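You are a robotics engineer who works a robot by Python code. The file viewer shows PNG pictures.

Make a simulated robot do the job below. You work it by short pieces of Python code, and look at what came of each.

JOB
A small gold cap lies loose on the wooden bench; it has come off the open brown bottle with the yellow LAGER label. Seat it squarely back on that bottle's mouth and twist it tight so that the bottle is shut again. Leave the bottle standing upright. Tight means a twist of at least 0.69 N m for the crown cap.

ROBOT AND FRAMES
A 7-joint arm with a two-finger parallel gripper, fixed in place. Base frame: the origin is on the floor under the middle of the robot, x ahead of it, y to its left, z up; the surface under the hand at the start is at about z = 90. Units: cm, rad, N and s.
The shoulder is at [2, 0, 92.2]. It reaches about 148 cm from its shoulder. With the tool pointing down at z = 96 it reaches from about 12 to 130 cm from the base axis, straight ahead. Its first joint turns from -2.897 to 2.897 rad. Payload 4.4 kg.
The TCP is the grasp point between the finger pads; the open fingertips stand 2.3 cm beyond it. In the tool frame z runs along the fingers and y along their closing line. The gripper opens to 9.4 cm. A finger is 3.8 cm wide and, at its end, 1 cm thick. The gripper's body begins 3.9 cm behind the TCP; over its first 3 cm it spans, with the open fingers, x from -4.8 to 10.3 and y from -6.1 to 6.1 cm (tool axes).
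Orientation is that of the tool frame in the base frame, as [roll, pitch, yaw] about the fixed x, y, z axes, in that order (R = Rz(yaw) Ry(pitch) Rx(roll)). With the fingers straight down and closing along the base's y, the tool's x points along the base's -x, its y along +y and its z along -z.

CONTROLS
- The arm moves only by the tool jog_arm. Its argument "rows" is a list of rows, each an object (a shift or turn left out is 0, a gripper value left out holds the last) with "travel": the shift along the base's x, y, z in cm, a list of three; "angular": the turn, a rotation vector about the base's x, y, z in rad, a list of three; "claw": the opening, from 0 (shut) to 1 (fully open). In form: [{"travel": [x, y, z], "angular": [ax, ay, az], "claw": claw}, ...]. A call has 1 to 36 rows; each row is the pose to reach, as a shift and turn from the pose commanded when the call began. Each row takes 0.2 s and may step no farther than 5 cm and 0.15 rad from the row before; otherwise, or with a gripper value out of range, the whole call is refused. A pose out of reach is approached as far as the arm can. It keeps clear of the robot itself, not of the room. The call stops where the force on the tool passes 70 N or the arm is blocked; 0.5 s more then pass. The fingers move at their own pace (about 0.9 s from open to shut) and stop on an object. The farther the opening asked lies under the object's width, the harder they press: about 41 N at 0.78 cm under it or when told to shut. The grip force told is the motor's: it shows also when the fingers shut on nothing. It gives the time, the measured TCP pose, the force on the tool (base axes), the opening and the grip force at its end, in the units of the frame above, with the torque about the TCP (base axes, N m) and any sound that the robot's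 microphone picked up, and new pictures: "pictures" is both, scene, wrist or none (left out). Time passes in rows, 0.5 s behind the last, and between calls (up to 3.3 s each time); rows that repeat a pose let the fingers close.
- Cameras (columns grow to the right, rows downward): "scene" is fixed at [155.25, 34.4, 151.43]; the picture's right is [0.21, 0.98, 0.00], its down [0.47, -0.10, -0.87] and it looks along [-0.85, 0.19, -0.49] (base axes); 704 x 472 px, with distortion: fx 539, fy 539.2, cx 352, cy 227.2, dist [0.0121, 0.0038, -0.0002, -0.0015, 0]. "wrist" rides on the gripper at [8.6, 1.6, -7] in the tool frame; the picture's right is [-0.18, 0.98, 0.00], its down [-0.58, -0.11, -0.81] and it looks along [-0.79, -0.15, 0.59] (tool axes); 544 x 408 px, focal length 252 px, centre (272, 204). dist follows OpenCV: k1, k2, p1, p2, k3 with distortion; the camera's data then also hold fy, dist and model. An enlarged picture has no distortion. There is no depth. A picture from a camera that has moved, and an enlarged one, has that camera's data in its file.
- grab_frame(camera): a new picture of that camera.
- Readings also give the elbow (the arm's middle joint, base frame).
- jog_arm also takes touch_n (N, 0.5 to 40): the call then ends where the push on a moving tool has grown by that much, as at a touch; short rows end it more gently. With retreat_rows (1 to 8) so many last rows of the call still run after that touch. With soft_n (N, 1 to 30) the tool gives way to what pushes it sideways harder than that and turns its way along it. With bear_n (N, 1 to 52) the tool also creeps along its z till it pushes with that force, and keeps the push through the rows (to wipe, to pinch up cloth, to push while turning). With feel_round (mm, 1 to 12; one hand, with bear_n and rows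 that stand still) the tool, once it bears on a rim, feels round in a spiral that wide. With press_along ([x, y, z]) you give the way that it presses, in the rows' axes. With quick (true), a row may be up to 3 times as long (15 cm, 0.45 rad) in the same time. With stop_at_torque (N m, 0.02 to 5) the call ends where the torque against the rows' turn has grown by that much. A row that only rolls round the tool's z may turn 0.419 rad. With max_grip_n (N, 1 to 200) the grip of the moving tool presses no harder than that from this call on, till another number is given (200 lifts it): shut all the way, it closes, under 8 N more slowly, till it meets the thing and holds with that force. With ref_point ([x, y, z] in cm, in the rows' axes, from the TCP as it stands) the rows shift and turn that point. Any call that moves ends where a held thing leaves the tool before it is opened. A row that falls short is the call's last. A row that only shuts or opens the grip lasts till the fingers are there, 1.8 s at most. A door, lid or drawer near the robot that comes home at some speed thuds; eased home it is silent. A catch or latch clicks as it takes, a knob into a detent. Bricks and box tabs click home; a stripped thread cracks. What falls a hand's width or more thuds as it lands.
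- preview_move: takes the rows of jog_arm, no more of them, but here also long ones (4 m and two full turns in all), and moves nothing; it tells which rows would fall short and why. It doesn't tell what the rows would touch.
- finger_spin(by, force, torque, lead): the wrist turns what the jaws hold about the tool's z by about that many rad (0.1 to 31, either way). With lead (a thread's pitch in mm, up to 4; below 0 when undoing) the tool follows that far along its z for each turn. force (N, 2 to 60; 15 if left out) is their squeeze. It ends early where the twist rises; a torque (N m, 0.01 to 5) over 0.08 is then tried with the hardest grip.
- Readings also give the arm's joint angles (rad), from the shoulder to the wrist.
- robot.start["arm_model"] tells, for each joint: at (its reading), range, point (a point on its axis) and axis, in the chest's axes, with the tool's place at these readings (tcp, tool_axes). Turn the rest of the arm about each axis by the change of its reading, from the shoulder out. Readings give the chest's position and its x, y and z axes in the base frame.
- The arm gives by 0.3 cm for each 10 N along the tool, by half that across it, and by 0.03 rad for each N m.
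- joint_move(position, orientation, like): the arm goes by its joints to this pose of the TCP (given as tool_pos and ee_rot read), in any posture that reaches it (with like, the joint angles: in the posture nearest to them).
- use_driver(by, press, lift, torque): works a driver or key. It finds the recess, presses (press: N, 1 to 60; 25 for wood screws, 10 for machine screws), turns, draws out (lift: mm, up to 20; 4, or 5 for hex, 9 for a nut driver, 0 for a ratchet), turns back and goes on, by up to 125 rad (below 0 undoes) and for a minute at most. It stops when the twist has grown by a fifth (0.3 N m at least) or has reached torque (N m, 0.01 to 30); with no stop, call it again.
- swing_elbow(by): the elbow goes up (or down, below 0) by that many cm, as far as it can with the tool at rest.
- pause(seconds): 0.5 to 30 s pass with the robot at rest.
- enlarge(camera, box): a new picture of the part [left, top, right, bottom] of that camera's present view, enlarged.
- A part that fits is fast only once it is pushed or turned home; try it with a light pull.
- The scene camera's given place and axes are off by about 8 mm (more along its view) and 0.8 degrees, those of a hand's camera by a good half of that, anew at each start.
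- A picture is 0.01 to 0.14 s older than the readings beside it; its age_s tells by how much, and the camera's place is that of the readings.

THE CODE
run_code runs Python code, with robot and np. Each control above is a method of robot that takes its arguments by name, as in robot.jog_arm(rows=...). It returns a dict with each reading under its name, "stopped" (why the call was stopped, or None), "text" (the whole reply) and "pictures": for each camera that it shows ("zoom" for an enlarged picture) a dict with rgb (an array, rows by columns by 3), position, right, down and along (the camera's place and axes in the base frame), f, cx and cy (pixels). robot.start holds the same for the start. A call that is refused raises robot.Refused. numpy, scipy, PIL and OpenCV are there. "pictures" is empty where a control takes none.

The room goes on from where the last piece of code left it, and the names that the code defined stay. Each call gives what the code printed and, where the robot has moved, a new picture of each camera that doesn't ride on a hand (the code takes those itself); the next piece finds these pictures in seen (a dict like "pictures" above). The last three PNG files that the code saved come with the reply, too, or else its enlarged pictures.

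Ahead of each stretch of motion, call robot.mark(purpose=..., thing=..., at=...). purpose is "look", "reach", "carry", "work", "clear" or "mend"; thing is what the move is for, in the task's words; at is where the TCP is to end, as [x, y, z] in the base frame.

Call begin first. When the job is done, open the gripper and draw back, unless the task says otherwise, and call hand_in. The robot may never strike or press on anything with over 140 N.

Request:
begin()

```text
The code runs in /workdir/runs/start0.
time: 0.0
tool_pos: [38.73, 79.87, 130.69]
ee_rot: [3.142, -0.001, 3.141]
contact_force: [-0.7, 0.5, -0.3]
ft_torque: [0.0, 0.03, 0.0]
opening: 9.42
gripper_force: 0.0
joint angles: [-1.14, 0.302, 0.028, 1.424, 0.0, 1.388, 1.14]
elbow: [12.86, 23.28, 154.68]
chest position: [-0.05, -0.05, 92.36]
chest axes: [[1.0, 0.0, 0.0], [0.0, 1.0, 0.0], [0.0, 0.0, 1.0]]
at 0 s; pictures: scene
```

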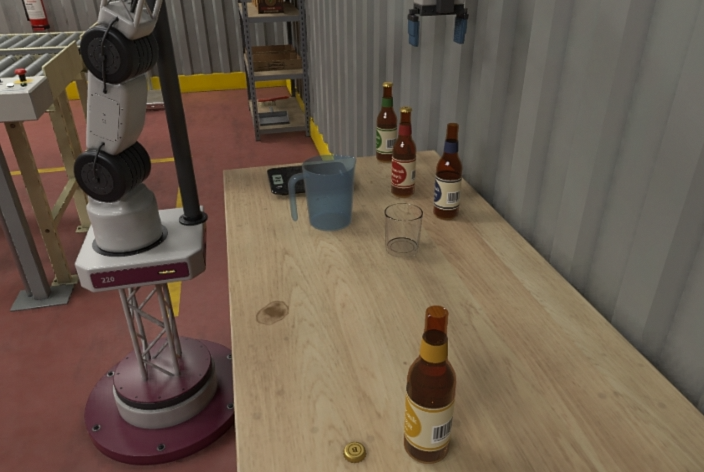

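```python
import numpy as np, cv2
from PIL import Image
print({k:(v if k not in('pictures',) else None) for k,v in robot.start.items()})
s=robot.start['pictures']['scene']
print({k:v for k,v in s.items() if k!='rgb'})
w=robot.grab_frame(camera='wrist')
print({k:v for k,v in w['pictures']['wrist'].items() if k!='rgb'})
Image.fromarray(w['pictures']['wrist']['rgb']).save('w0.png')
z=robot.enlarge(camera='scene',box=[320,290,500,472])
print({k:v for k,v in z['pictures']['zoom'].items() if k!='rgb'})
Image.fromarray(z['pictures']['zoom']['rgb']).save('z0.png')
```

```text
{'stopped': None, 'text': 'time: 0.0\ntool_pos: [38.73, 79.87, 130.69]\nee_rot: [3.142, -0.001, 3.141]\ncontact_force: [-0.7, 0.5, -0.3]\nft_torque: [0.0, 0.03, 0.0]\nopening: 9.42\ngripper_force: 0.0\njoint angles: [-1.14, 0.302, 0.028, 1.424, 0.0, 1.388, 1.14]\nelbow: [12.86, 23.28, 154.68]\nchest position: [-0.05, -0.05, 92.36]\nchest axes: [[1.0, 0.0, 0.0], [0.0, 1.0, 0.0], [0.0, 0.0, 1.0]]', 'time': 0.0, 'tool_pos': [38.73, 79.87, 130.69], 'ee_rot': [3.142, -0.001, 3.141], 'contact_force': [-0.7, 0.5, -0.3], 'ft_torque': [0.0, 0.03, 0.0], 'opening': 9.42, 'gripper_force': 0.0, 'joint angles': [-1.14, 0.302, 0.028, 1.424, 0.0, 1.388, 1.14], 'elbow': [12.86, 23.28, 154.68], 'chest position': [-0.05, -0.05, 92.36], 'chest axes': [[1.0, 0.0, 0.0], [0.0, 1.0, 0.0], [0.0, 0.0, 1.0]], 'pictures': None, 'arm_model': {'at': [-1.14057, 0.30194, 0.02758, 1.42367, 0.0, 1.38823, 1.1404], 'range': [[-2.86234, 2.86234], [-1.46608, 2.05949], [-0.45379, 1.65806], [0.03491, 2.56563], [-2.86234, 2.86234], [-2.00713, 2.00713], [-3.00197, 3.00197]], 'point': [[2.0, 0.0, -22.19], [2.0, 0.0, 0.0], [6.19, 9.14, 32.27], [12.69, 23.29, 62.67], [21.25, 41.94, 63.86], [38.65, 79.87, 56.16], [38.65, 79.87, 49.16]], 'axis': [[0.0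, 0.0, -1.0], [-0.9089, 0.4171, 0.0], [-0.9089, 0.4171, 0.0], [-0.9089, 0.4171, 0.0], [0.4102, 0.8938, -0.1814], [-0.9089, 0.4171, 0.0], [0.0001, 0.0002, -1.0]], 'slides': [False, False, False, False, False, False, False], 'tcp': [38.65, 79.87, 38.46], 'tool_axes': [[-1.0, -0.0001, -0.0001], [-0.0001, 1.0, 0.0002], [0.0001, 0.0002, -1.0]]}}
{'position': array([155.25,  34.4 , 151.43]), 'right': array([0.2139, 0.9768, 0.    ]), 'down': array([ 0.4747, -0.104 , -0.874 ]), 'along': array([-0.8538,  0.187 , -0.4859]), 'f': 539.0, 'cx': 352.0, 'cy': 227.2, 'fy': 539.2, 'dist': array([ 0.0121,  0.0038, -0.0002, -0.0015,  0.    ]), 'model': 'radial', 'age_s': 0.1}
{'position': array([ 30.12,  81.36, 137.72]), 'right': array([1.847e-01, 9.828e-01, 2.000e-04]), 'down': array([ 0.5812, -0.1093,  0.8063]), 'along': array([ 0.7925, -0.1488, -0.5915]), 'f': 251.8, 'cx': 272.0, 'cy': 204.0, 'age_s': 0.102}
{'position': array([155.25,  34.4 , 151.43]), 'right': array([0.2139, 0.9768, 0.    ]), 'down': array([ 0.4747, -0.104 , -0.874 ]), 'along': array([-0.8538,  0.187 , -0.4859]), 'f': 1407.1, 'cx': 200.4, 'cy': -164.0, 'age_s': 0.1}
at 0 s; pictures: w0.png, z0.png
```

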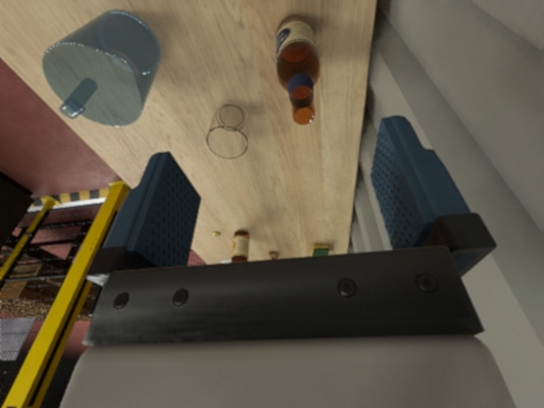

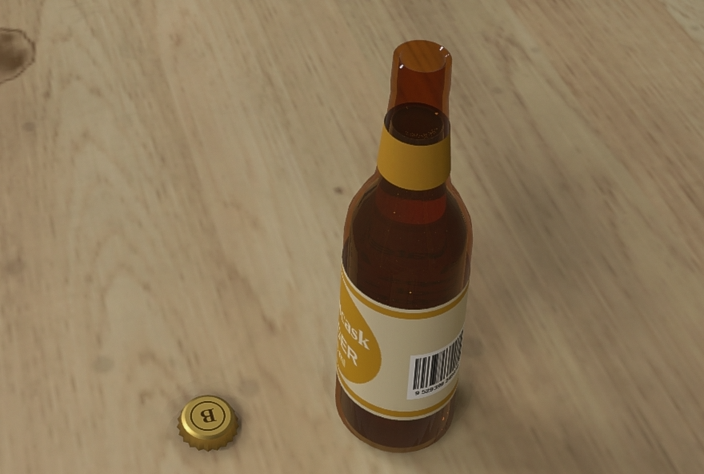

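```python
def ray(c,u,v):
    x=(u-c['cx'])/c['f']; y=(v-c['cy'])/c.get('fy',c['f'])
    if 'dist' in c and c['dist'] is not None:
        K=np.array([[c['f'],0,c['cx']],[0,c.get('fy',c['f']),c['cy']],[0,0,1]])
        x,y=cv2.undistortPoints(np.array([[[u,v]]],float),K,np.array(c['dist']))[0,0]
    d=np.array(c['along'])+x*np.array(c['right'])+y*np.array(c['down'])
    return np.array(c['position']),d/np.linalg.norm(d)
def onz(c,u,v,z):
    p,d=ray(c,u,v); return p+d*(z-p[2])/d[2]
def proj(c,P):
    q=np.array(P)-c['position']; zz=q@c['along']
    return np.array([c['cx']+c['f']*(q@c['right'])/zz,c['cy']+c.get('fy',c['f'])*(q@c['down'])/zz])
Z0=z['pictures']['zoom']
print('cap',onz(Z0,208,415,90.6))
print('bottle base front',onz(Z0,393,452,90))
for zz in (110,111,112,113,114,115): print(zz,onz(Z0,421,56,zz))
a=robot.enlarge(camera='wrist',box=[190,200,350,280]); Image.fromarray(a['pictures']['zoom']['rgb']).save('a.png'); WA=a['pictures']['zoom']
b=robot.enlarge(camera='scene',box=[400,296,475,356]); Image.fromarray(b['pictures']['zoom']['rgb']).save('b.png'); SB=b['pictures']['zoom']
c=robot.enlarge(camera='scene',box=[325,430,385,472]); Image.fromarray(c['pictures']['zoom']['rgb']).save('c.png'); SC=c['pictures']['zoom']
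for q in (WA,SB,SC): print({k:v for k,v in q.items() if k!='rgb'},q['rgb'].shape)
```

```text
cap [107.96133007  45.15405575  90.6       ]
bottle base front [111.63052901  53.86283537  90.        ]
110 [105.60145355  55.9537702  110.        ]
111 [106.79982541  55.43352472 111.        ]
112 [107.99819728  54.91327924 112.        ]
113 [109.19656915  54.39303376 113.        ]
114 [110.39494102  53.87278828 114.        ]
115 [111.59331288  53.3525428  115.        ]
{'position': array([ 30.12,  81.36, 137.72]), 'right': array([1.847e-01, 9.828e-01, 2.000e-04]), 'down': array([ 0.5812, -0.1093,  0.8063]), 'along': array([ 0.7925, -0.1488, -0.5915]), 'f': 856.3, 'cx': 278.8, 'cy': 81.6, 'age_s': 0.102} (408, 544, 3)
{'position': array([155.25,  34.4 , 151.43]), 'right': array([0.2139, 0.9768, 0.    ]), 'down': array([ 0.4747, -0.104 , -0.874 ]), 'along': array([-0.8538,  0.187 , -0.4859]), 'f': 4258.6, 'cx': -323.9, 'cy': -543.5, 'age_s': 0.1} (474, 704, 3)
{'position': array([155.25,  34.4 , 151.43]), 'right': array([0.2139, 0.9768, 0.    ]), 'down': array([ 0.4747, -0.104 , -0.874 ]), 'along': array([-0.8538,  0.187 , -0.4859]), 'f': 6099.5, 'cx': 316.5, 'cy': -2289.8, 'age_s': 0.1} (474, 704, 3)
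at 0 s; pictures: a.png, b.png, c.png
```

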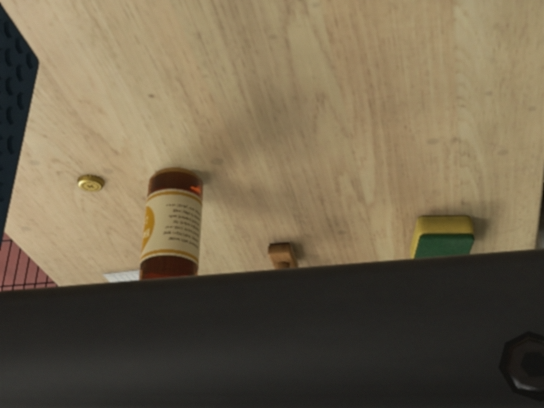

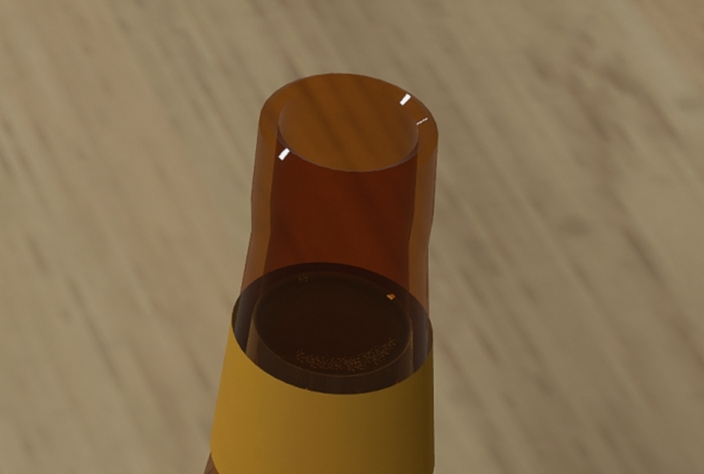

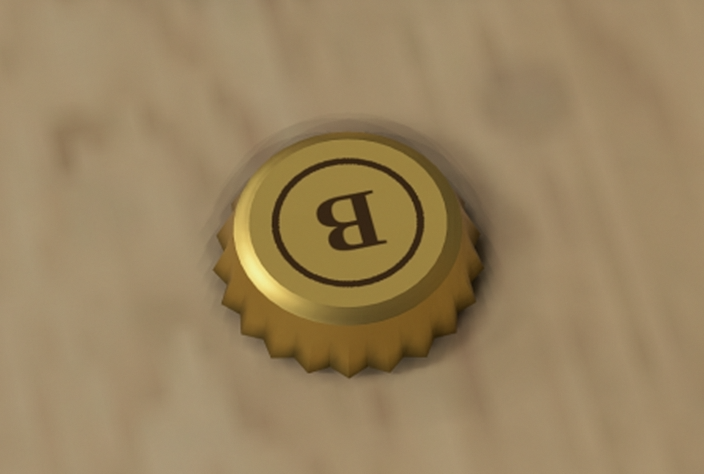

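```python
from scipy.spatial.transform import Rotation as Rot
def tri(obs):
    A=np.zeros((3,3));b=np.zeros(3)
    for c,u,v in obs:
        p,d=ray(c,u,v);M=np.eye(3)-np.outer(d,d);A+=M;b+=M@p
    P=np.linalg.solve(A,b)
    return P,[np.round(np.linalg.norm(np.cross(P-ray(c,u,v)[0],ray(c,u,v)[1])),2) for c,u,v in obs]
print(tri([(SC,348,222),(WA,91,184)]))
print('cap',onz(SC,348,222,90.65), onz(WA,91,184,90.65))
p=onz(SC,348,222,90.65); dist=(p-SC['position'])@SC['along']; print('cap dia',(485-213)/SC['f']*dist)
for zz in(112,112.5,113):
    p=onz(SB,348,122,zz); print(p,(438-259)/SB['f']*((p-SB['position'])@SB['along']))
R0=Rot.from_euler('xyz',[np.pi,0,np.pi])
def Ryaw(a): return Rot.from_rotvec([0,0,a])*R0
cmd={'p':np.array(robot.start['tool_pos'],float),'yaw':0.0,'claw':1.0}
def prof(n):
    t=np.arange(1,n+1)/n; return (1-np.cos(np.pi*t))/2
def mkrows(p,yaw,claw,n):
    return [{'travel':list(map(float,(np.array(p)-cmd['p'])*s)),'angular':[0,0,float((yaw-cmd['yaw'])*s)],'claw':float(cmd['claw']+(claw-cmd['claw'])*s)} for s in prof(n)]
rows=mkrows([108,44.5,117],np.pi/2,0.6,27)
print(robot.preview_move(rows=rows)['text'])
print(robot.preview_move(rows=[rows[-1],{'travel':list(np.array([108,45,92.3])-cmd['p']),'angular':[0,0,np.pi/2]},{'travel':list(np.array([108.6,54.7,118])-cmd['p']),'angular':[0,0,np.pi/2]}])['text'])
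g=robot.enlarge(camera='scene',box=[380,0,500,80]); Image.fromarray(g['pictures']['zoom']['rgb']).save('a.png')
```

```text
(array([108.13511987,  45.29929898,  90.67920757]), [np.float64(0.2), np.float64(0.2)])
cap [108.02306848  45.12265551  90.65      ] [108.21726634  45.48028162  90.65      ]
cap dia 3.2045338173336413
[108.00421314  54.97781827 112.        ] 2.6625773703771873
[108.60332278  54.71687713 112.5       ] 2.6288140255841723
[109.20243243  54.45593599 113.        ] 2.5950506807911573
every row is in reach
every row is in reach
at 0 s; pictures: scene, a.png
```

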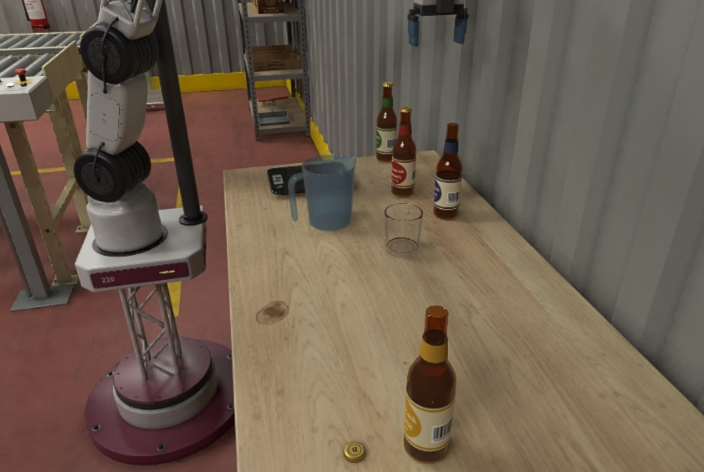

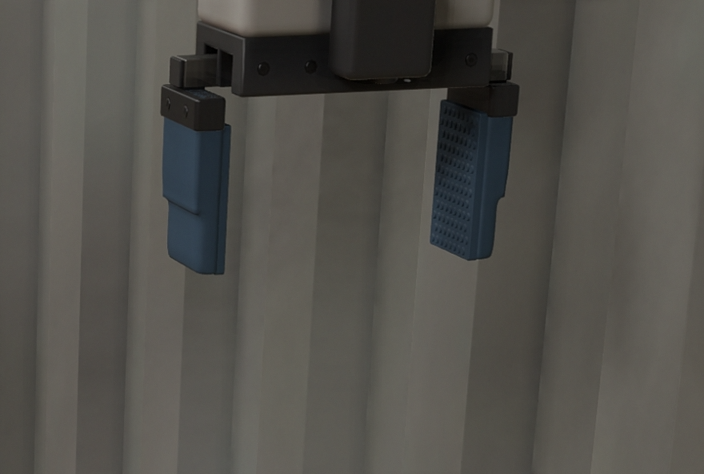

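```python
log=[]
def go(p,yaw,claw,n,**kw):
    rows=mkrows(p,yaw,claw,n)
    r=robot.jog_arm(rows=rows,**kw)
    if r['stopped'] is None:
        cmd.update(p=np.array(p,float),yaw=yaw,claw=claw)
    print(r['text']); log.append(r); return r
def zoom(cam,box,name=None):
    q=robot.enlarge(camera=cam,box=[int(round(x)) for x in box])['pictures']['zoom']
    if name: Image.fromarray(q['rgb']).save(name)
    return q
def grab(cam,name=None):
    q=robot.grab_frame(camera=cam)['pictures'][cam]
    if name: Image.fromarray(q['rgb']).save(name)
    return q
robot.mark(purpose='reach',thing='gold cap',at=[108.1,45.3,92.4])
r=go([108.1,45.0,116],np.pi/2,0.6,27)
W1=grab('wrist','w1.png'); print({k:v for k,v in W1.items() if k!='rgb'})
print(proj(W1,[108.1,45.3,90.6]),proj(W1,[108.6,54.7,112.5]))
```

```text
time: 5.8
tool_pos: [107.98, 44.95, 115.93]
ee_rot: [3.14, 0.001, -1.571]
contact_force: [-0.3, 1.0, 0.2]
ft_torque: [0.0, 0.02, -0.03]
opening: 5.72
gripper_force: 0.1
joint angles: [-0.401, 0.813, 0.007, 0.848, 0.0, 1.477, -1.171]
elbow: [50.44, 20.55, 135.03]
joints allow a turn about the tool's z of: [4.189, -1.745]
chest position: [-0.05, -0.05, 92.36]
chest axes: [[1.0, 0.0, 0.0], [0.0, 1.0, 0.0], [0.0, 0.0, 1.0]]
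{'position': array([106.57,  36.29, 123.02]), 'right': array([-0.9828,  0.1843,  0.0045]), 'down': array([0.1127, 0.5814, 0.8058]), 'along': array([ 0.1459,  0.7925, -0.5922]), 'f': 251.8, 'cx': 272.0, 'cy': 204.0, 'age_s': 0.101}
[272.10397988   7.65073689] [288.10461164 233.27888868]
at 6 s; pictures: scene, w1.png
```

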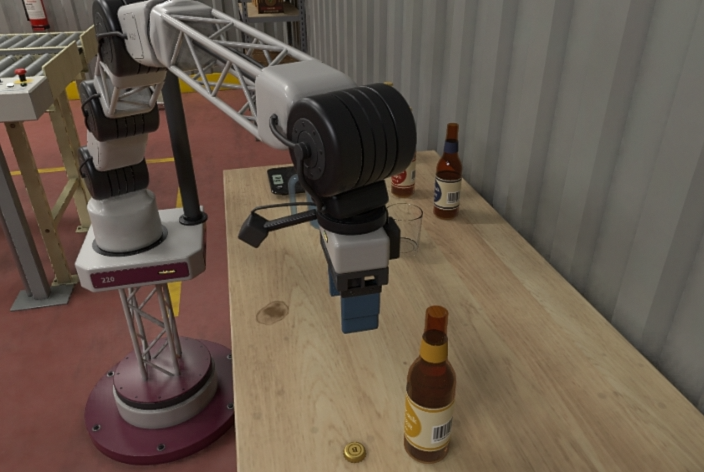

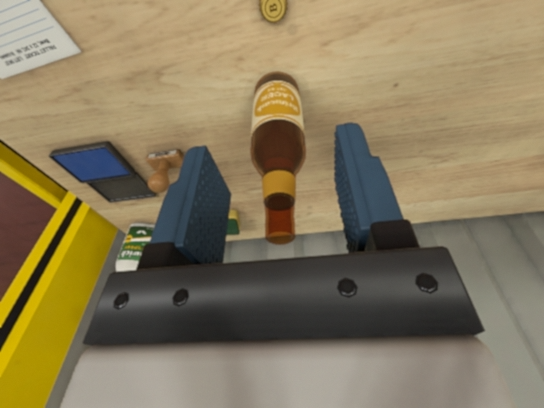

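```python
W1m=zoom('wrist',[240,190,320,250],'a.png')
W1c=zoom('wrist',[234,0,314,60],'b.png')
S1=zoom('scene',[300,255,470,370],'c.png')
for q in (W1m,W1c,S1): print({k:v for k,v in q.items() if k!='rgb'},q['rgb'].shape)
```

```text
{'position': array([106.57,  36.29, 123.02]), 'right': array([-0.9828,  0.1843,  0.0045]), 'down': array([0.1127, 0.5814, 0.8058]), 'along': array([ 0.1459,  0.7925, -0.5922]), 'f': 1712.6, 'cx': 217.6, 'cy': 95.2, 'age_s': 0.101} (408, 544, 3)
{'position': array([106.57,  36.29, 123.02]), 'right': array([-0.9828,  0.1843,  0.0045]), 'down': array([0.1127, 0.5814, 0.8058]), 'along': array([ 0.1459,  0.7925, -0.5922]), 'f': 1712.6, 'cx': 258.4, 'cy': 1387.2, 'age_s': 0.101} (408, 544, 3)
{'position': array([155.25,  34.4 , 151.43]), 'right': array([0.2139, 0.9768, 0.    ]), 'down': array([ 0.4747, -0.104 , -0.874 ]), 'along': array([-0.8538,  0.187 , -0.4859]), 'f': 2222.0, 'cx': 215.7, 'cy': -114.6, 'age_s': 0.1} (474, 704, 3)
at 6 s; pictures: a.png, b.png, c.png
```

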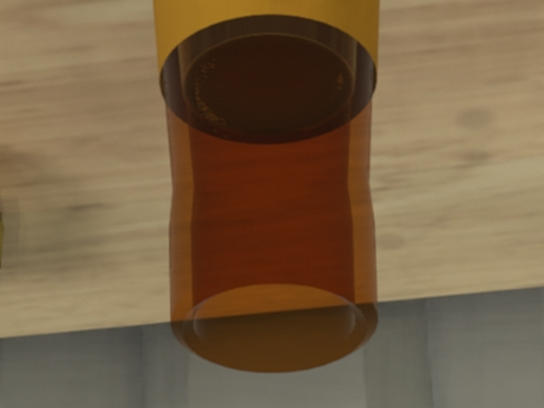

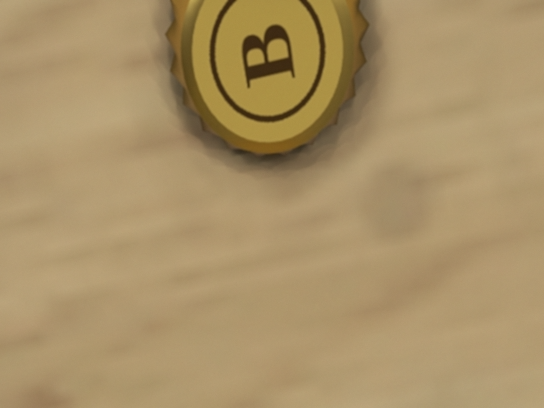

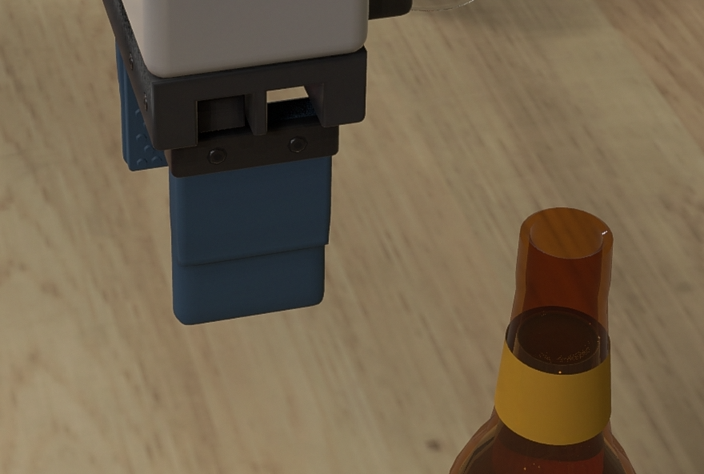

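```python
print('mouth',tri([(SB,348,122),(W1m,274,320)]))
P,_=tri([(SB,348,122),(W1m,274,320)]); print('dia',207/W1m['f']*((P-W1m['position'])@W1m['along']))
print('cap',tri([(SC,348,222),(W1c,267.5,55)]), onz(W1c,267.5,55,90.65))
def toolT(r): return np.array(r['tool_pos']),Rot.from_euler('xyz',r['ee_rot']).as_matrix()
tp,tR=toolT(r)
# near finger outer tip corners in scene
for sx in(-1.9,1.9):
    print(sx,proj(S1,tp+tR@np.array([sx,-(5.72/2+1.0),2.3])))
for sy in (-1,1):
  for sx in(-1.9,1.9):
    print(sy,sx,proj(W1,tp+tR@np.array([sx,sy*5.72/2,2.3])),proj(W1,tp+tR@np.array([sx,sy*(5.72/2+1),2.3])))
W1l=zoom('wrist',[150,130,270,220],'a.png')
W1r=zoom('wrist',[300,110,420,200],'b.png')
for sy,q in((-1,W1l),(1,W1r)):
  for sx in(-1.9,1.9):
    print(sy,sx,proj(q,tp+tR@np.array([sx,sy*5.72/2,2.3])),proj(q,tp+tR@np.array([sx,sy*(5.72/2+1),2.3])))
```

```text
mouth (array([109.21422374,  54.43988066, 112.96934215]), [np.float64(0.04), np.float64(0.04)])
dia 2.5045926983601996
cap (array([107.98975523,  45.23438402,  90.65396493]), [np.float64(0.11), np.float64(0.11)]) [107.97768027  45.35096781  90.65      ]
-1.9 [326.35205093 313.83278398]
1.9 [183.16350655 334.65572805]
-1 -1.9 [232.3992631  187.61434755] [215.96093805 189.68408131]
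-1 1.9 [206.81981874 135.0915336 ] [186.47151222 138.35288379]
1 -1.9 [333.18381462 174.92466121] [352.08342997 172.54502875]
1 1.9 [333.92782997 114.71913864] [358.22377465 110.82507581]
-1 -1.9 [373.54415678 261.20492691] [299.01025802 270.5894187 ]
-1 1.9 [257.56301452  23.05839518] [165.30065729  37.8458595 ]
1 -1.9 [150.51684332 294.2679337 ] [236.21061158 283.47831342]
1 1.9 [153.89032356  21.28681724] [264.05188052   3.63053637]
at 6 s; pictures: a.png, b.png
```

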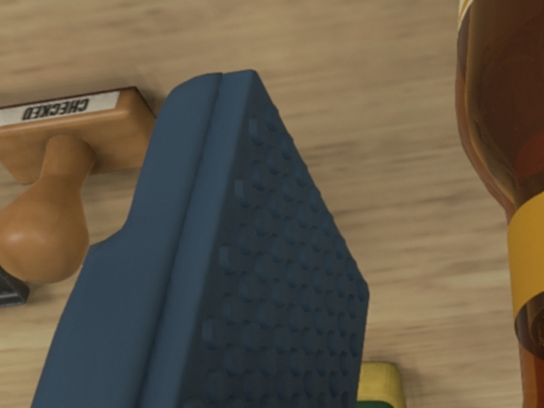

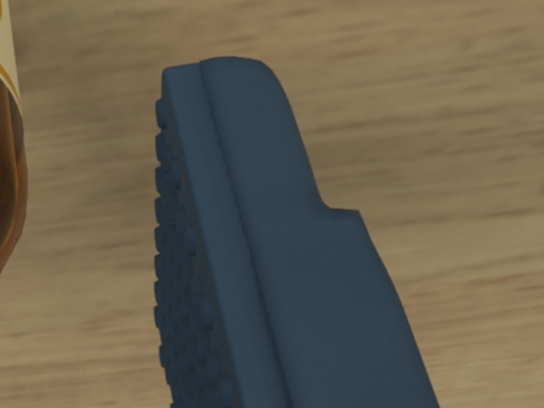

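```python
r1=r
r=go([108.1,45.3,95.0],np.pi/2,0.55,9); r2=r
W2=grab('wrist','w2.png')
u,v=proj(W2,[108,45.3,90.65]); print(u,v)
W2c=zoom('wrist',[u-100,v-60,u+100,v+90],'a.png')
S2=zoom('scene',[300,372,450,472],'c.png')
for q in (W2c,S2): print({k:v for k,v in q.items() if k!='rgb'},q['rgb'].shape)
```

```text
time: 8.3
tool_pos: [107.96, 45.24, 95.04]
ee_rot: [-3.139, -0.005, -1.571]
contact_force: [-0.2, -0.9, 0.9]
ft_torque: [0.01, 0.03, 0.03]
opening: 5.18
gripper_force: 0.1
joint angles: [-0.405, 0.824, 0.134, 0.981, -0.005, 1.203, -1.164]
elbow: [52.67, 21.71, 130.46]
joints allow a turn about the tool's z of: [4.189, -1.745]
chest position: [-0.05, -0.05, 92.36]
chest axes: [[1.0, 0.0, 0.0], [0.0, 1.0, 0.0], [0.0, 0.0, 1.0]]
272.1484277647999 131.04613670105311
{'position': array([106.36,  36.7 , 102.12]), 'right': array([-0.9828,  0.1849, -0.0026]), 'down': array([0.1079, 0.5848, 0.804 ]), 'along': array([ 0.1503,  0.7898, -0.5947]), 'f': 685.0, 'cx': 272.0, 'cy': 361.8, 'age_s': 0.102} (408, 544, 3)
{'position': array([155.25,  34.4 , 151.43]), 'right': array([0.2139, 0.9768, 0.    ]), 'down': array([ 0.4747, -0.104 , -0.874 ]), 'along': array([-0.8538,  0.187 , -0.4859]), 'f': 2531.4, 'cx': 243.4, 'cy': -676.2, 'age_s': 0.1} (474, 704, 3)
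at 8 s; pictures: scene, w2.png, a.png, c.png
```

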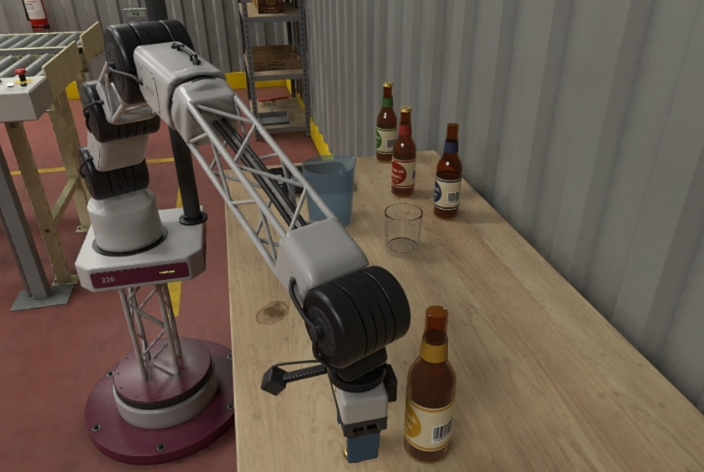

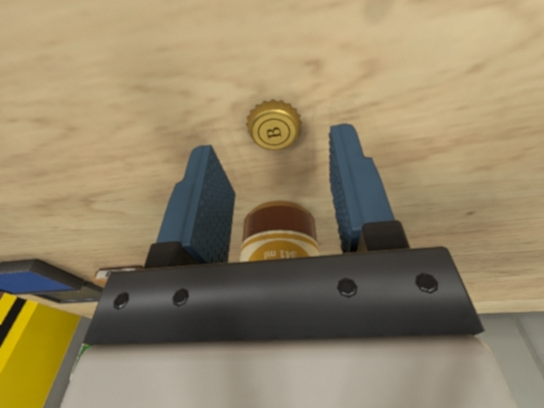

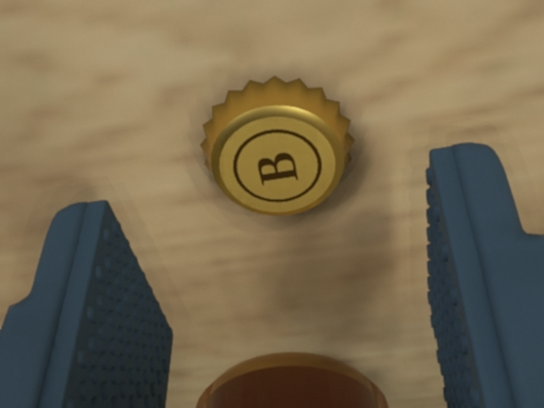

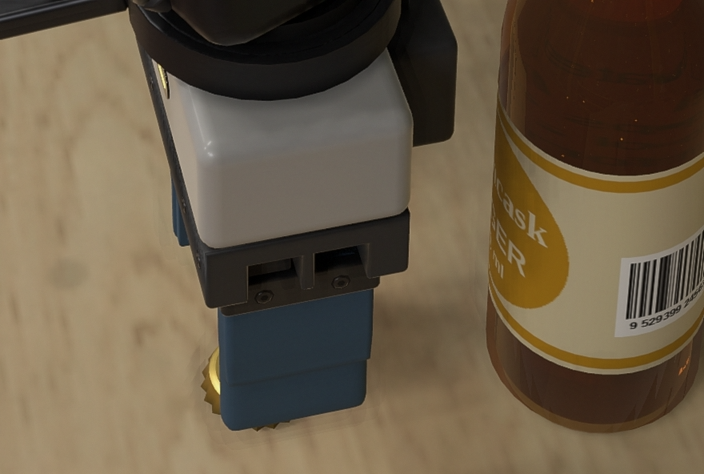

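```python
from scipy.optimize import least_squares
W0=w['pictures']['wrist']; S0=robot.start['pictures']['scene']
def projN(c,P):
    q=np.asarray(P)-c['position']; zz=q@c['along']; x=(q@c['right'])/zz; y=(q@c['down'])/zz
    if 'dist' in c:
        k1,k2,p1,p2,k3=c['dist']; r2_=x*x+y*y; k=1+k1*r2_+k2*r2_**2
        x,y=x*k+2*p1*x*y+p2*(r2_+2*x*x), y*k+p1*(r2_+2*y*y)+2*p2*x*y
    return np.stack([c['cx']+c['f']*x,c['cy']+c.get('fy',c['f'])*y],-1)
X0,X1,Y0,Y1,RES=60,130,35,85,0.1
xs=np.arange(X0,X1,RES); ys=np.arange(Y0,Y1,RES)
GX,GY=np.meshgrid(xs,ys); G=np.stack([GX,GY,np.full_like(GX,90)],-1)
def rect(c):
    uv=projN(c,G).astype(np.float32)-0.5
    return cv2.remap(c['rgb'],uv[...,0],uv[...,1],cv2.INTER_CUBIC)
ims=[rect(c) for c in (S0,W0,W1,W2)]
Image.fromarray(np.vstack([np.hstack(ims[:2]),np.hstack(ims[2:])])).save('a.png')
print(tri([(W1c,267.5,55),(W2c,277.5,165)]), tri([(SC,348,222),(W2c,277.5,165)]),onz(W2c,277.5,165,90.65))
```

```text
(array([107.9438754 ,  45.36163102,  90.63594753]), [np.float64(0.04), np.float64(0.04)]) (array([107.9490841 ,  45.21081899,  90.67863617]), [np.float64(0.11), np.float64(0.11)]) [107.90759615  45.3579236   90.65      ]
at 8 s; pictures: a.png
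```

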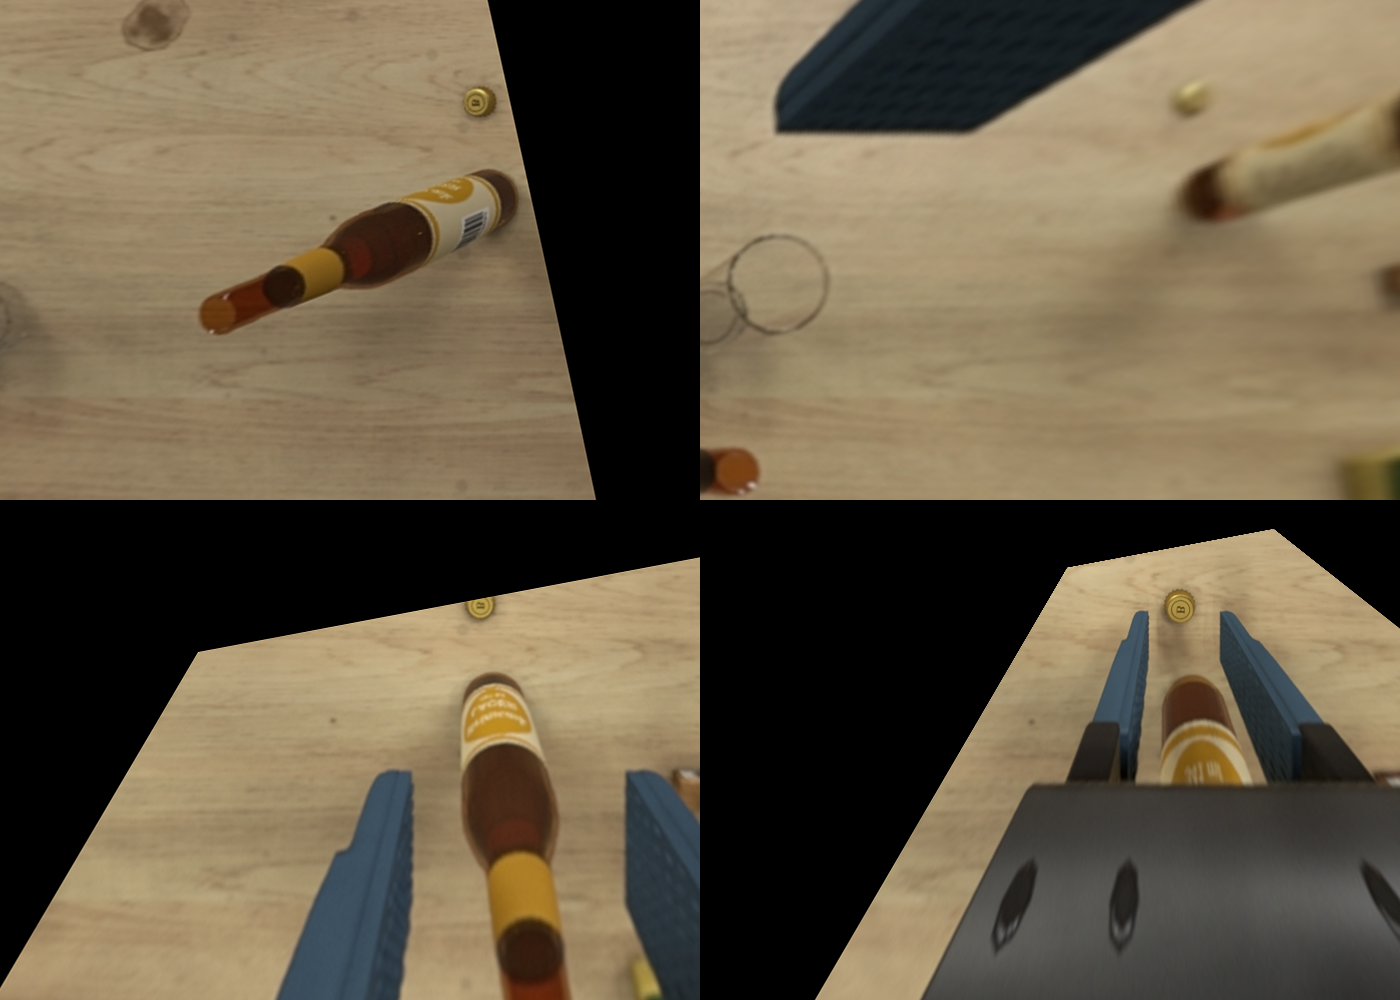

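```python
CAMP=np.array([8.6,1.6,-7.0])
def adj(c,x,r=None):
    # x: 3 shift + 3 rotvec in the camera's own axes
    M=np.array([c['right'],c['down'],c['along']]).T
    M2=M@Rot.from_rotvec(x[3:6]).as_matrix()
    d=dict(c); d['position']=c['position']+M@x[:3]; d['right'],d['down'],d['along']=M2.T; return d
def T(r,p): tp,tR=toolT(r); return tp+tR@np.array(p,float)
capobs=[('s',SC,348,222),('w',W1c,267.5,55),('w',W2c,277.5,165),('w',WA,91,186)]
mobs=[('s',SB,348,122),('w',W1m,274,320)]
# finger corners: (cam, pic, reading, sx, sy, outer, u, v)
fobs=[('w',W1l,r1,1,-1,0,256,67),('w',W1l,r1,-1,-1,0,369,286),('w',W1r,r1,1,1,0,162,67),
      ('w',W2c,r2,1,-1,0,107,199),('w',W2c,r2,-1,-1,0,173,332),('w',W2c,r2,1,1,0,430,149),
      ('s',S1,r1,1,-1,1,177,326),('s',S1,r1,-1,-1,1,324,305),('s',S2,r2,1,-1,1,225,432),('s',S2,r2,-1,-1,1,365,406)]
def res(x):
    xs_,xw=x[0:6],x[6:12]; cap=x[12:15]; m=x[15:18]; hw,tz,gap,th=x[18:22]; out=[]
    A=lambda k,c: adj(c,xs_ if k=='s' else xw)
    def e(k,c,P,u,v,sig):
        c2=A(k,c); dist=np.linalg.norm(P-c2['position']); return (projN(c2,P)-[u,v])/c['f']*dist/sig
    for k,c,u,v in capobs: out+=list(e(k,c,cap,u,v,0.05 if c is not WA else 0.25))
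    for k,c,u,v in mobs: out+=list(e(k,c,m,u,v,0.05))
    for k,c,rr,sx,sy,o,u,v in fobs:
        out+=list(e(k,c,T(rr,[sx*hw,sy*(rr['opening']/2+gap+o*th),tz]),u,v,0.05 if k=='w' else 0.08))
    out+=list(xs_[:3]/0.6)+list(xs_[3:]/0.01)+list(xw[:3]/0.3)+list(xw[3:]/0.005)
    out+=[(hw-1.9)/0.15,(tz-2.3)/0.3,(gap-0.05)/0.08,(th-0.9)/0.1]
    return np.array(out)
x0=np.r_[np.zeros(12),108,45.3,90.65,109.2,54.4,113,1.9,2.3,0.05,0.9]
sol=least_squares(res,x0); np.set_printoptions(precision=3,suppress=True)
print(sol.x, sol.cost); print(np.sqrt(np.diag(np.linalg.inv(sol.jac.T@sol.jac)))); print(res(sol.x))
```

```text
[  0.35    0.258   0.674  -0.     -0.002   0.011  -0.079  -0.244  -0.296
  -0.     -0.002   0.003 107.959  44.993  90.589 109.333  54.422 112.727
   1.866   2.159   0.112   0.927] 13.425062784469013
[0.336 0.315 0.424 0.005 0.006 0.005 0.035 0.165 0.154 0.002 0.002 0.003
 0.047 0.065 0.225 0.056 0.111 0.217 0.026 0.206 0.032 0.084]
[ 0.002 -0.095  0.357  0.142 -0.594 -0.088 -0.732 -0.52  -0.143  0.354
  0.201  0.329  1.526  0.259  1.603  0.908  1.609 -0.181 -1.452 -0.535
 -1.348 -0.071 -1.87  -0.742  1.085 -0.006 -0.395 -0.391  0.379  0.197
 -0.742 -0.157  0.584  0.43   1.123 -0.037 -0.216  1.134 -0.263 -0.812
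 -0.986 -0.061 -0.372  0.632 -0.23  -0.468  0.779  0.273]
at 8 s; pictures: none, as the robot has not moved
```

```python
robot.mark(purpose='reach',thing='gold cap',at=[108.0,45.0,92.3])
dz=[-0.5,-1.0,-1.5,-1.9,-2.2,-2.4,-2.55,-2.67,-2.78,-2.88,-2.98,-3.08,-3.18,-3.28]
rows=[]
for i,d in enumerate(dz):
    s=min(1,(i+1)/3)
    rows.append({'travel':[0,-0.24*s,d],'claw':0.55-0.08*s})
rows.append({'travel':[0,-0.24,dz[-1]+0.08],'claw':0.47})
r=robot.jog_arm(rows=rows,touch_n=3.5,retreat_rows=1); print(r['text']); r3=r
W3c=zoom('wrist',[172,90,372,240],'a.png')
S3=zoom('scene',[310,402,415,472],'c.png')
```

```text
time: 11.6
tool_pos: [108.05, 45.02, 92.46]
ee_rot: [-3.139, -0.005, -1.571]
contact_force: [-1.3, -0.1, 0.1]
ft_torque: [0.01, 0.04, 0.01]
opening: 4.44
gripper_force: 0.2
joint angles: [-0.403, 0.831, 0.15, 0.99, -0.005, 1.171, -1.166]
elbow: [53.29, 21.63, 129.73]
joints allow a turn about the tool's z of: [4.189, -1.745]
a touch in row 11; it went on from row 15
chest position: [-0.05, -0.05, 92.36]
chest axes: [[1.0, 0.0, 0.0], [0.0, 1.0, 0.0], [0.0, 0.0, 1.0]]
at 12 s; pictures: scene, a.png, c.png
```

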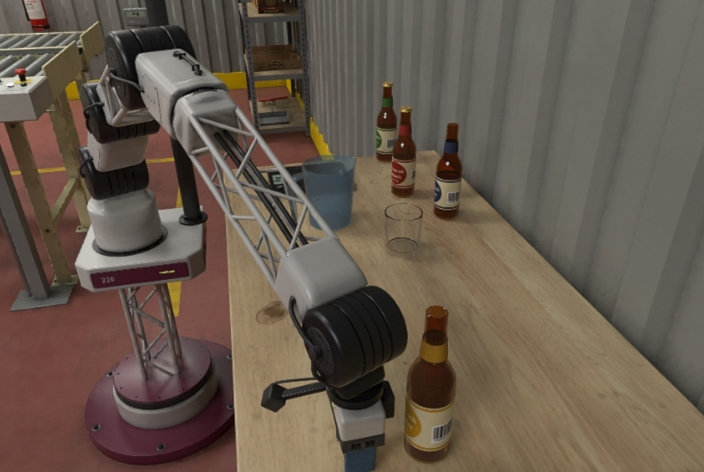

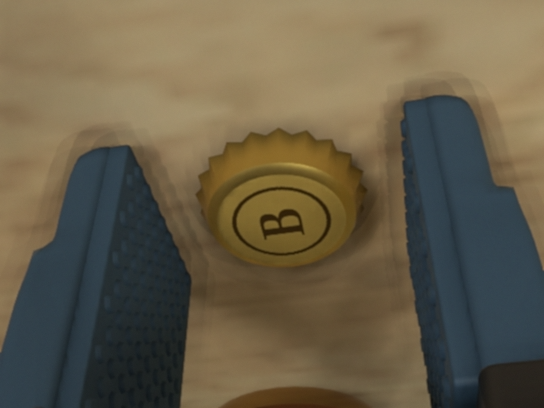

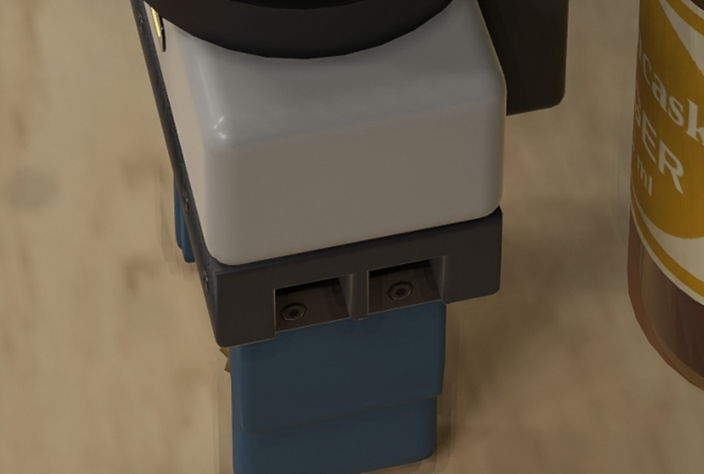

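```python
rows=[{'travel':[-0.05,0,-0.1],'claw':0.36},{'travel':[-0.05,0,-0.1],'claw':0.0},{'travel':[-0.05,0,-0.1],'claw':0.0}]
r=robot.jog_arm(rows=rows); print(r['text']); r4=r
W4c=zoom('wrist',[212,110,332,200],'a.png')
```

```text
time: 12.4
tool_pos: [107.92, 45.11, 92.39]
ee_rot: [-3.139, -0.005, -1.571]
contact_force: [0.5, 0.3, -0.4]
mean force: [0.17, -0.26, 0.36]
ft_torque: [-0.01, -0.01, -0.01]
opening: 2.95
gripper_force: 41.3
joint angles: [-0.403, 0.831, 0.15, 0.99, -0.005, 1.171, -1.166]
elbow: [53.29, 21.63, 129.73]
joints allow a turn about the tool's z of: [4.189, -1.745]
chest position: [-0.05, -0.05, 92.36]
chest axes: [[1.0, 0.0, 0.0], [0.0, 1.0, 0.0], [0.0, 0.0, 1.0]]
at 12 s; pictures: scene, a.png
```

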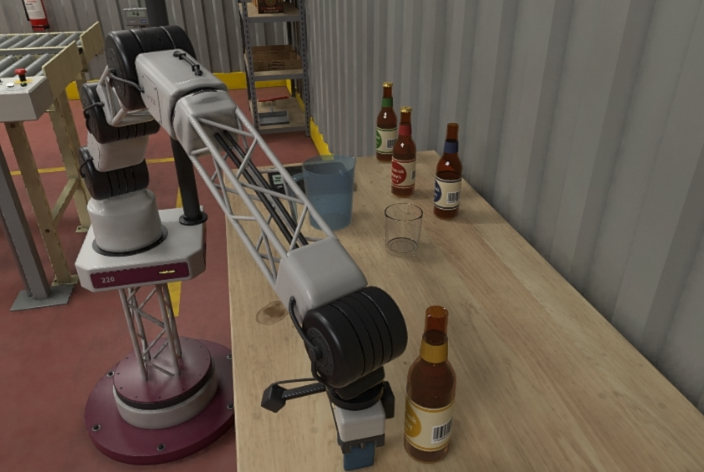

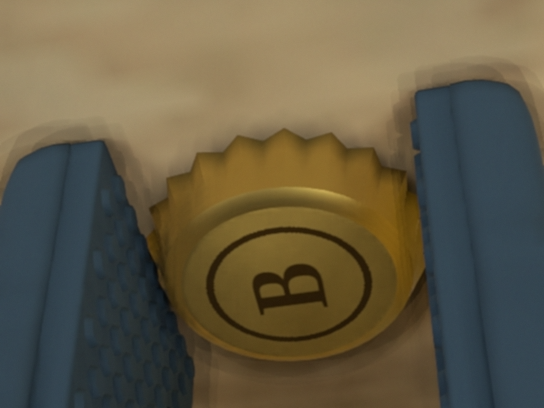

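```python
def ss(t,a,b):
    x=np.clip((t-a)/(b-a),0,1); return (1-np.cos(np.pi*x))/2
start=np.array([108.03,45.06,92.35]); goal=np.array([109.38,54.45,116.8])
n=28; rows=[]
for t in np.arange(1,n+1)/n:
    zz=(117.6-start[2])*ss(t,0,0.62)+(goal[2]-117.6)*ss(t,0.72,1)
    l=ss(t,0.42,0.95)
    rows.append({'travel':[float((goal[0]-start[0])*l),float((goal[1]-start[1])*l),float(zz)],'angular':[0,0,float(1.6*ss(t,0.3,1))],'claw':0.0})
for q in rows[8::2]: print(np.array(q['travel'])+start,round(q['angular'][2],2))
print(robot.preview_move(rows=rows)['text'])
robot.mark(purpose='carry',thing='gold cap',at=[109.35,54.4,115.0])
r=robot.jog_arm(rows=rows); print(r['text']); r5=r
W5=grab('wrist')
W5c=zoom('wrist',[202,100,342,205],'a.png')
S5=zoom('scene',[385,260,490,345],'c.png')
for q in (W5c,S5): print({k:v for k,v in q.items() if k!='rgb'},q['rgb'].shape)
```

```text
[108.03   45.06  105.706] 0.0
[108.03   45.06  110.121] 0.07
[108.053  45.221 113.87 ] 0.21
[108.183  46.122 116.466] 0.41
[108.404  47.664 117.573] 0.65
[108.679  49.576 117.6  ] 0.9
[108.959  51.52  117.578] 1.15
[109.193  53.151 117.368] 1.36
[109.342  54.183 117.056] 1.51
[109.38   54.45  116.832] 1.59
every row is in reach
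time: 18.3
tool_pos: [109.34, 54.4, 116.82]
ee_rot: [3.14, 0.002, 0.025]
contact_force: [-0.2, -0.2, 0.0]
ft_torque: [0.02, 0.01, 0.01]
opening: 2.95
gripper_force: 40.8
joint angles: [-0.469, 0.976, -0.037, 0.592, 0.0, 1.613, -2.698]
elbow: [54.07, 26.54, 127.52]
joints allow a turn about the tool's z of: [5.585, -0.175]
chest position: [-0.05, -0.05, 92.36]
chest axes: [[1.0, 0.0, 0.0], [0.0, 1.0, 0.0], [0.0, 0.0, 1.0]]
{'position': array([118.09,  53.  , 123.88]), 'right': array([-0.16 , -0.987,  0.001]), 'down': array([-0.582,  0.095,  0.808]), 'along': array([-0.797,  0.129, -0.59 ]), 'f': 978.6, 'cx': 272.0, 'cy': 404.1, 'age_s': 0.097} (408, 544, 3)
{'position': array([155.25,  34.4 , 151.43]), 'right': array([0.214, 0.977, 0.   ]), 'down': array([ 0.475, -0.104, -0.874]), 'along': array([-0.854,  0.187, -0.486]), 'f': 3004.9, 'cx': -125.0, 'cy': -182.7, 'age_s': 0.095} (474, 704, 3)
at 18 s; pictures: scene, a.png, c.png
```

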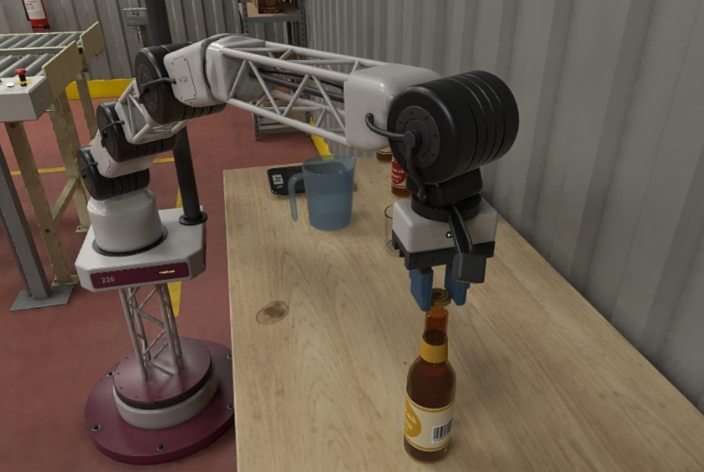

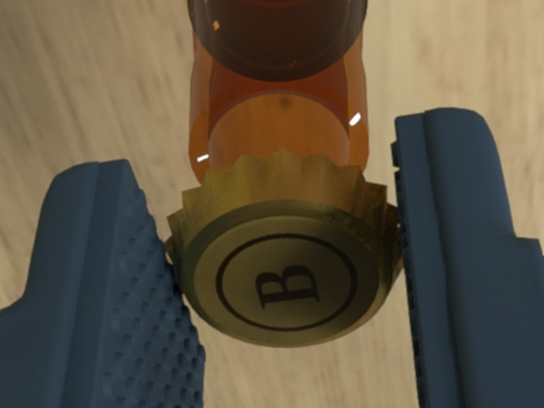

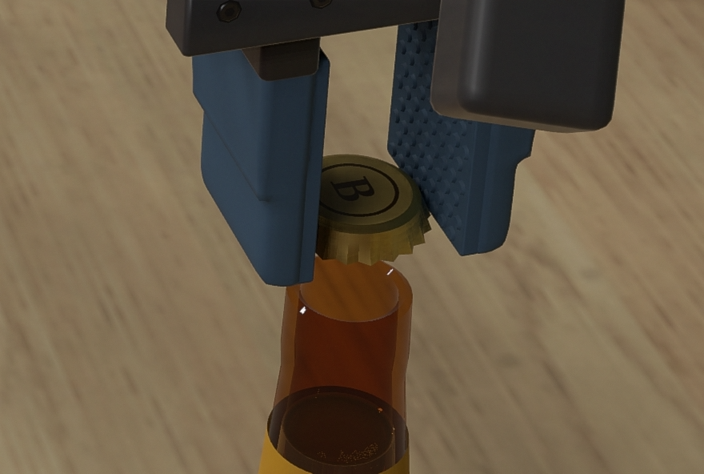

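```python
from scipy.ndimage import map_coordinates, gaussian_filter
def ringpts(c,cx,cy,a,b,ang,skip=None,mode='dark',w=7,n=48):
    g=gaussian_filter(c['rgb'].astype(float).mean(2),1.0) if mode=='dark' else None
    pts=[]
    for t in np.linspace(0,2*np.pi,n,endpoint=False):
        ca,sa=np.cos(ang),np.sin(ang)
        p=np.array([cx+a*np.cos(t)*ca-b*np.sin(t)*sa,cy+a*np.cos(t)*sa+b*np.sin(t)*ca])
        nn=np.array([b*np.cos(t)*ca-a*np.sin(t)*sa,b*np.cos(t)*sa+a*np.sin(t)*ca]); nn/=np.linalg.norm(nn)
        if skip and skip(p): continue
        s=np.arange(-w,w+.01,0.25); q=p+s[:,None]*nn
        if mode=='dark':
            val=map_coordinates(g,[q[:,1],q[:,0]],order=1); k=np.argmin(val)
        else:
            val=np.stack([map_coordinates(gaussian_filter(c['rgb'][...,i].astype(float),1.0),[q[:,1],q[:,0]],order=1) for i in range(3)],1)
            k=np.argmax(np.linalg.norm(np.gradient(val,axis=0),axis=1))
        if 0<k<len(s)-1: pts.append(q[k]+0.5)
    return np.array(pts)
R={}
R['SC']=(SC,ringpts(SC,348,222,73,62,0))
R['W1c']=(W1c,ringpts(W1c,267.5,52,56,68,0,skip=lambda p:p[1]<8))
R['W2c']=(W2c,ringpts(W2c,277.5,165,42,35,0,w=5))
R['W3c']=(W3c,ringpts(W3c,282,221,47,33,0,w=5))
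R['W4c']=(W4c,ringpts(W4c,289,284,79,55,0))
R['W5c']=(W5c,ringpts(W5c,287,282,67,47,0))
R['S5']=(S5,ringpts(S5,355,189,42,26,0.1,skip=lambda p:p[0]<328,w=4))
M={}
M['SBin']=(SB,ringpts(SB,348,126,70,44,0.08,mode='edge',skip=lambda p:p[1]<128,w=5))
M['SBout']=(SB,ringpts(SB,348,128,89.5,55,0.1,mode='edge',skip=lambda p:p[1]>122,w=5))
M['W1out']=(W1m,ringpts(W1m,274,320,103,52,0,mode='edge',skip=lambda p:p[1]<325,w=5))
M['W1in']=(W1m,ringpts(W1m,274,322,81,38,0,mode='edge',skip=lambda p:p[1]>312,w=5))
M['W5in']=(W5c,ringpts(W5c,279,148,71,57,0,mode='edge',skip=lambda p:p[1]>145,w=6))
L={}
L['SB']=(SB,ringpts(SB,332,328,100,65,0.1,mode='edge',w=5))
L['W1']=(W1m,ringpts(W1m,269,78,108,64,0,mode='edge',w=5))
L['W5']=(W5c,ringpts(W5c,277,-2,90,82,0,mode='edge',skip=lambda p:p[1]<8,w=6))
tiles=[]
for D in (R,M,L):
    for k,(c,p) in D.items():
        im=c['rgb'].copy()
        for q in p: cv2.circle(im,(int(q[0]),int(q[1])),1,(0,255,255),-1)
        m=p.mean(0).astype(int); im=np.pad(im,((150,150),(150,150),(0,0)))
        tiles.append(im[m[1]+30:m[1]+270,m[0]+10:m[0]+290])
while len(tiles)%4: tiles.append(np.zeros_like(tiles[0]))
Image.fromarray(np.vstack([np.hstack(tiles[i:i+4]) for i in range(0,len(tiles),4)])).save('a.png')
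```

```text
at 18 s; pictures: a.png
```

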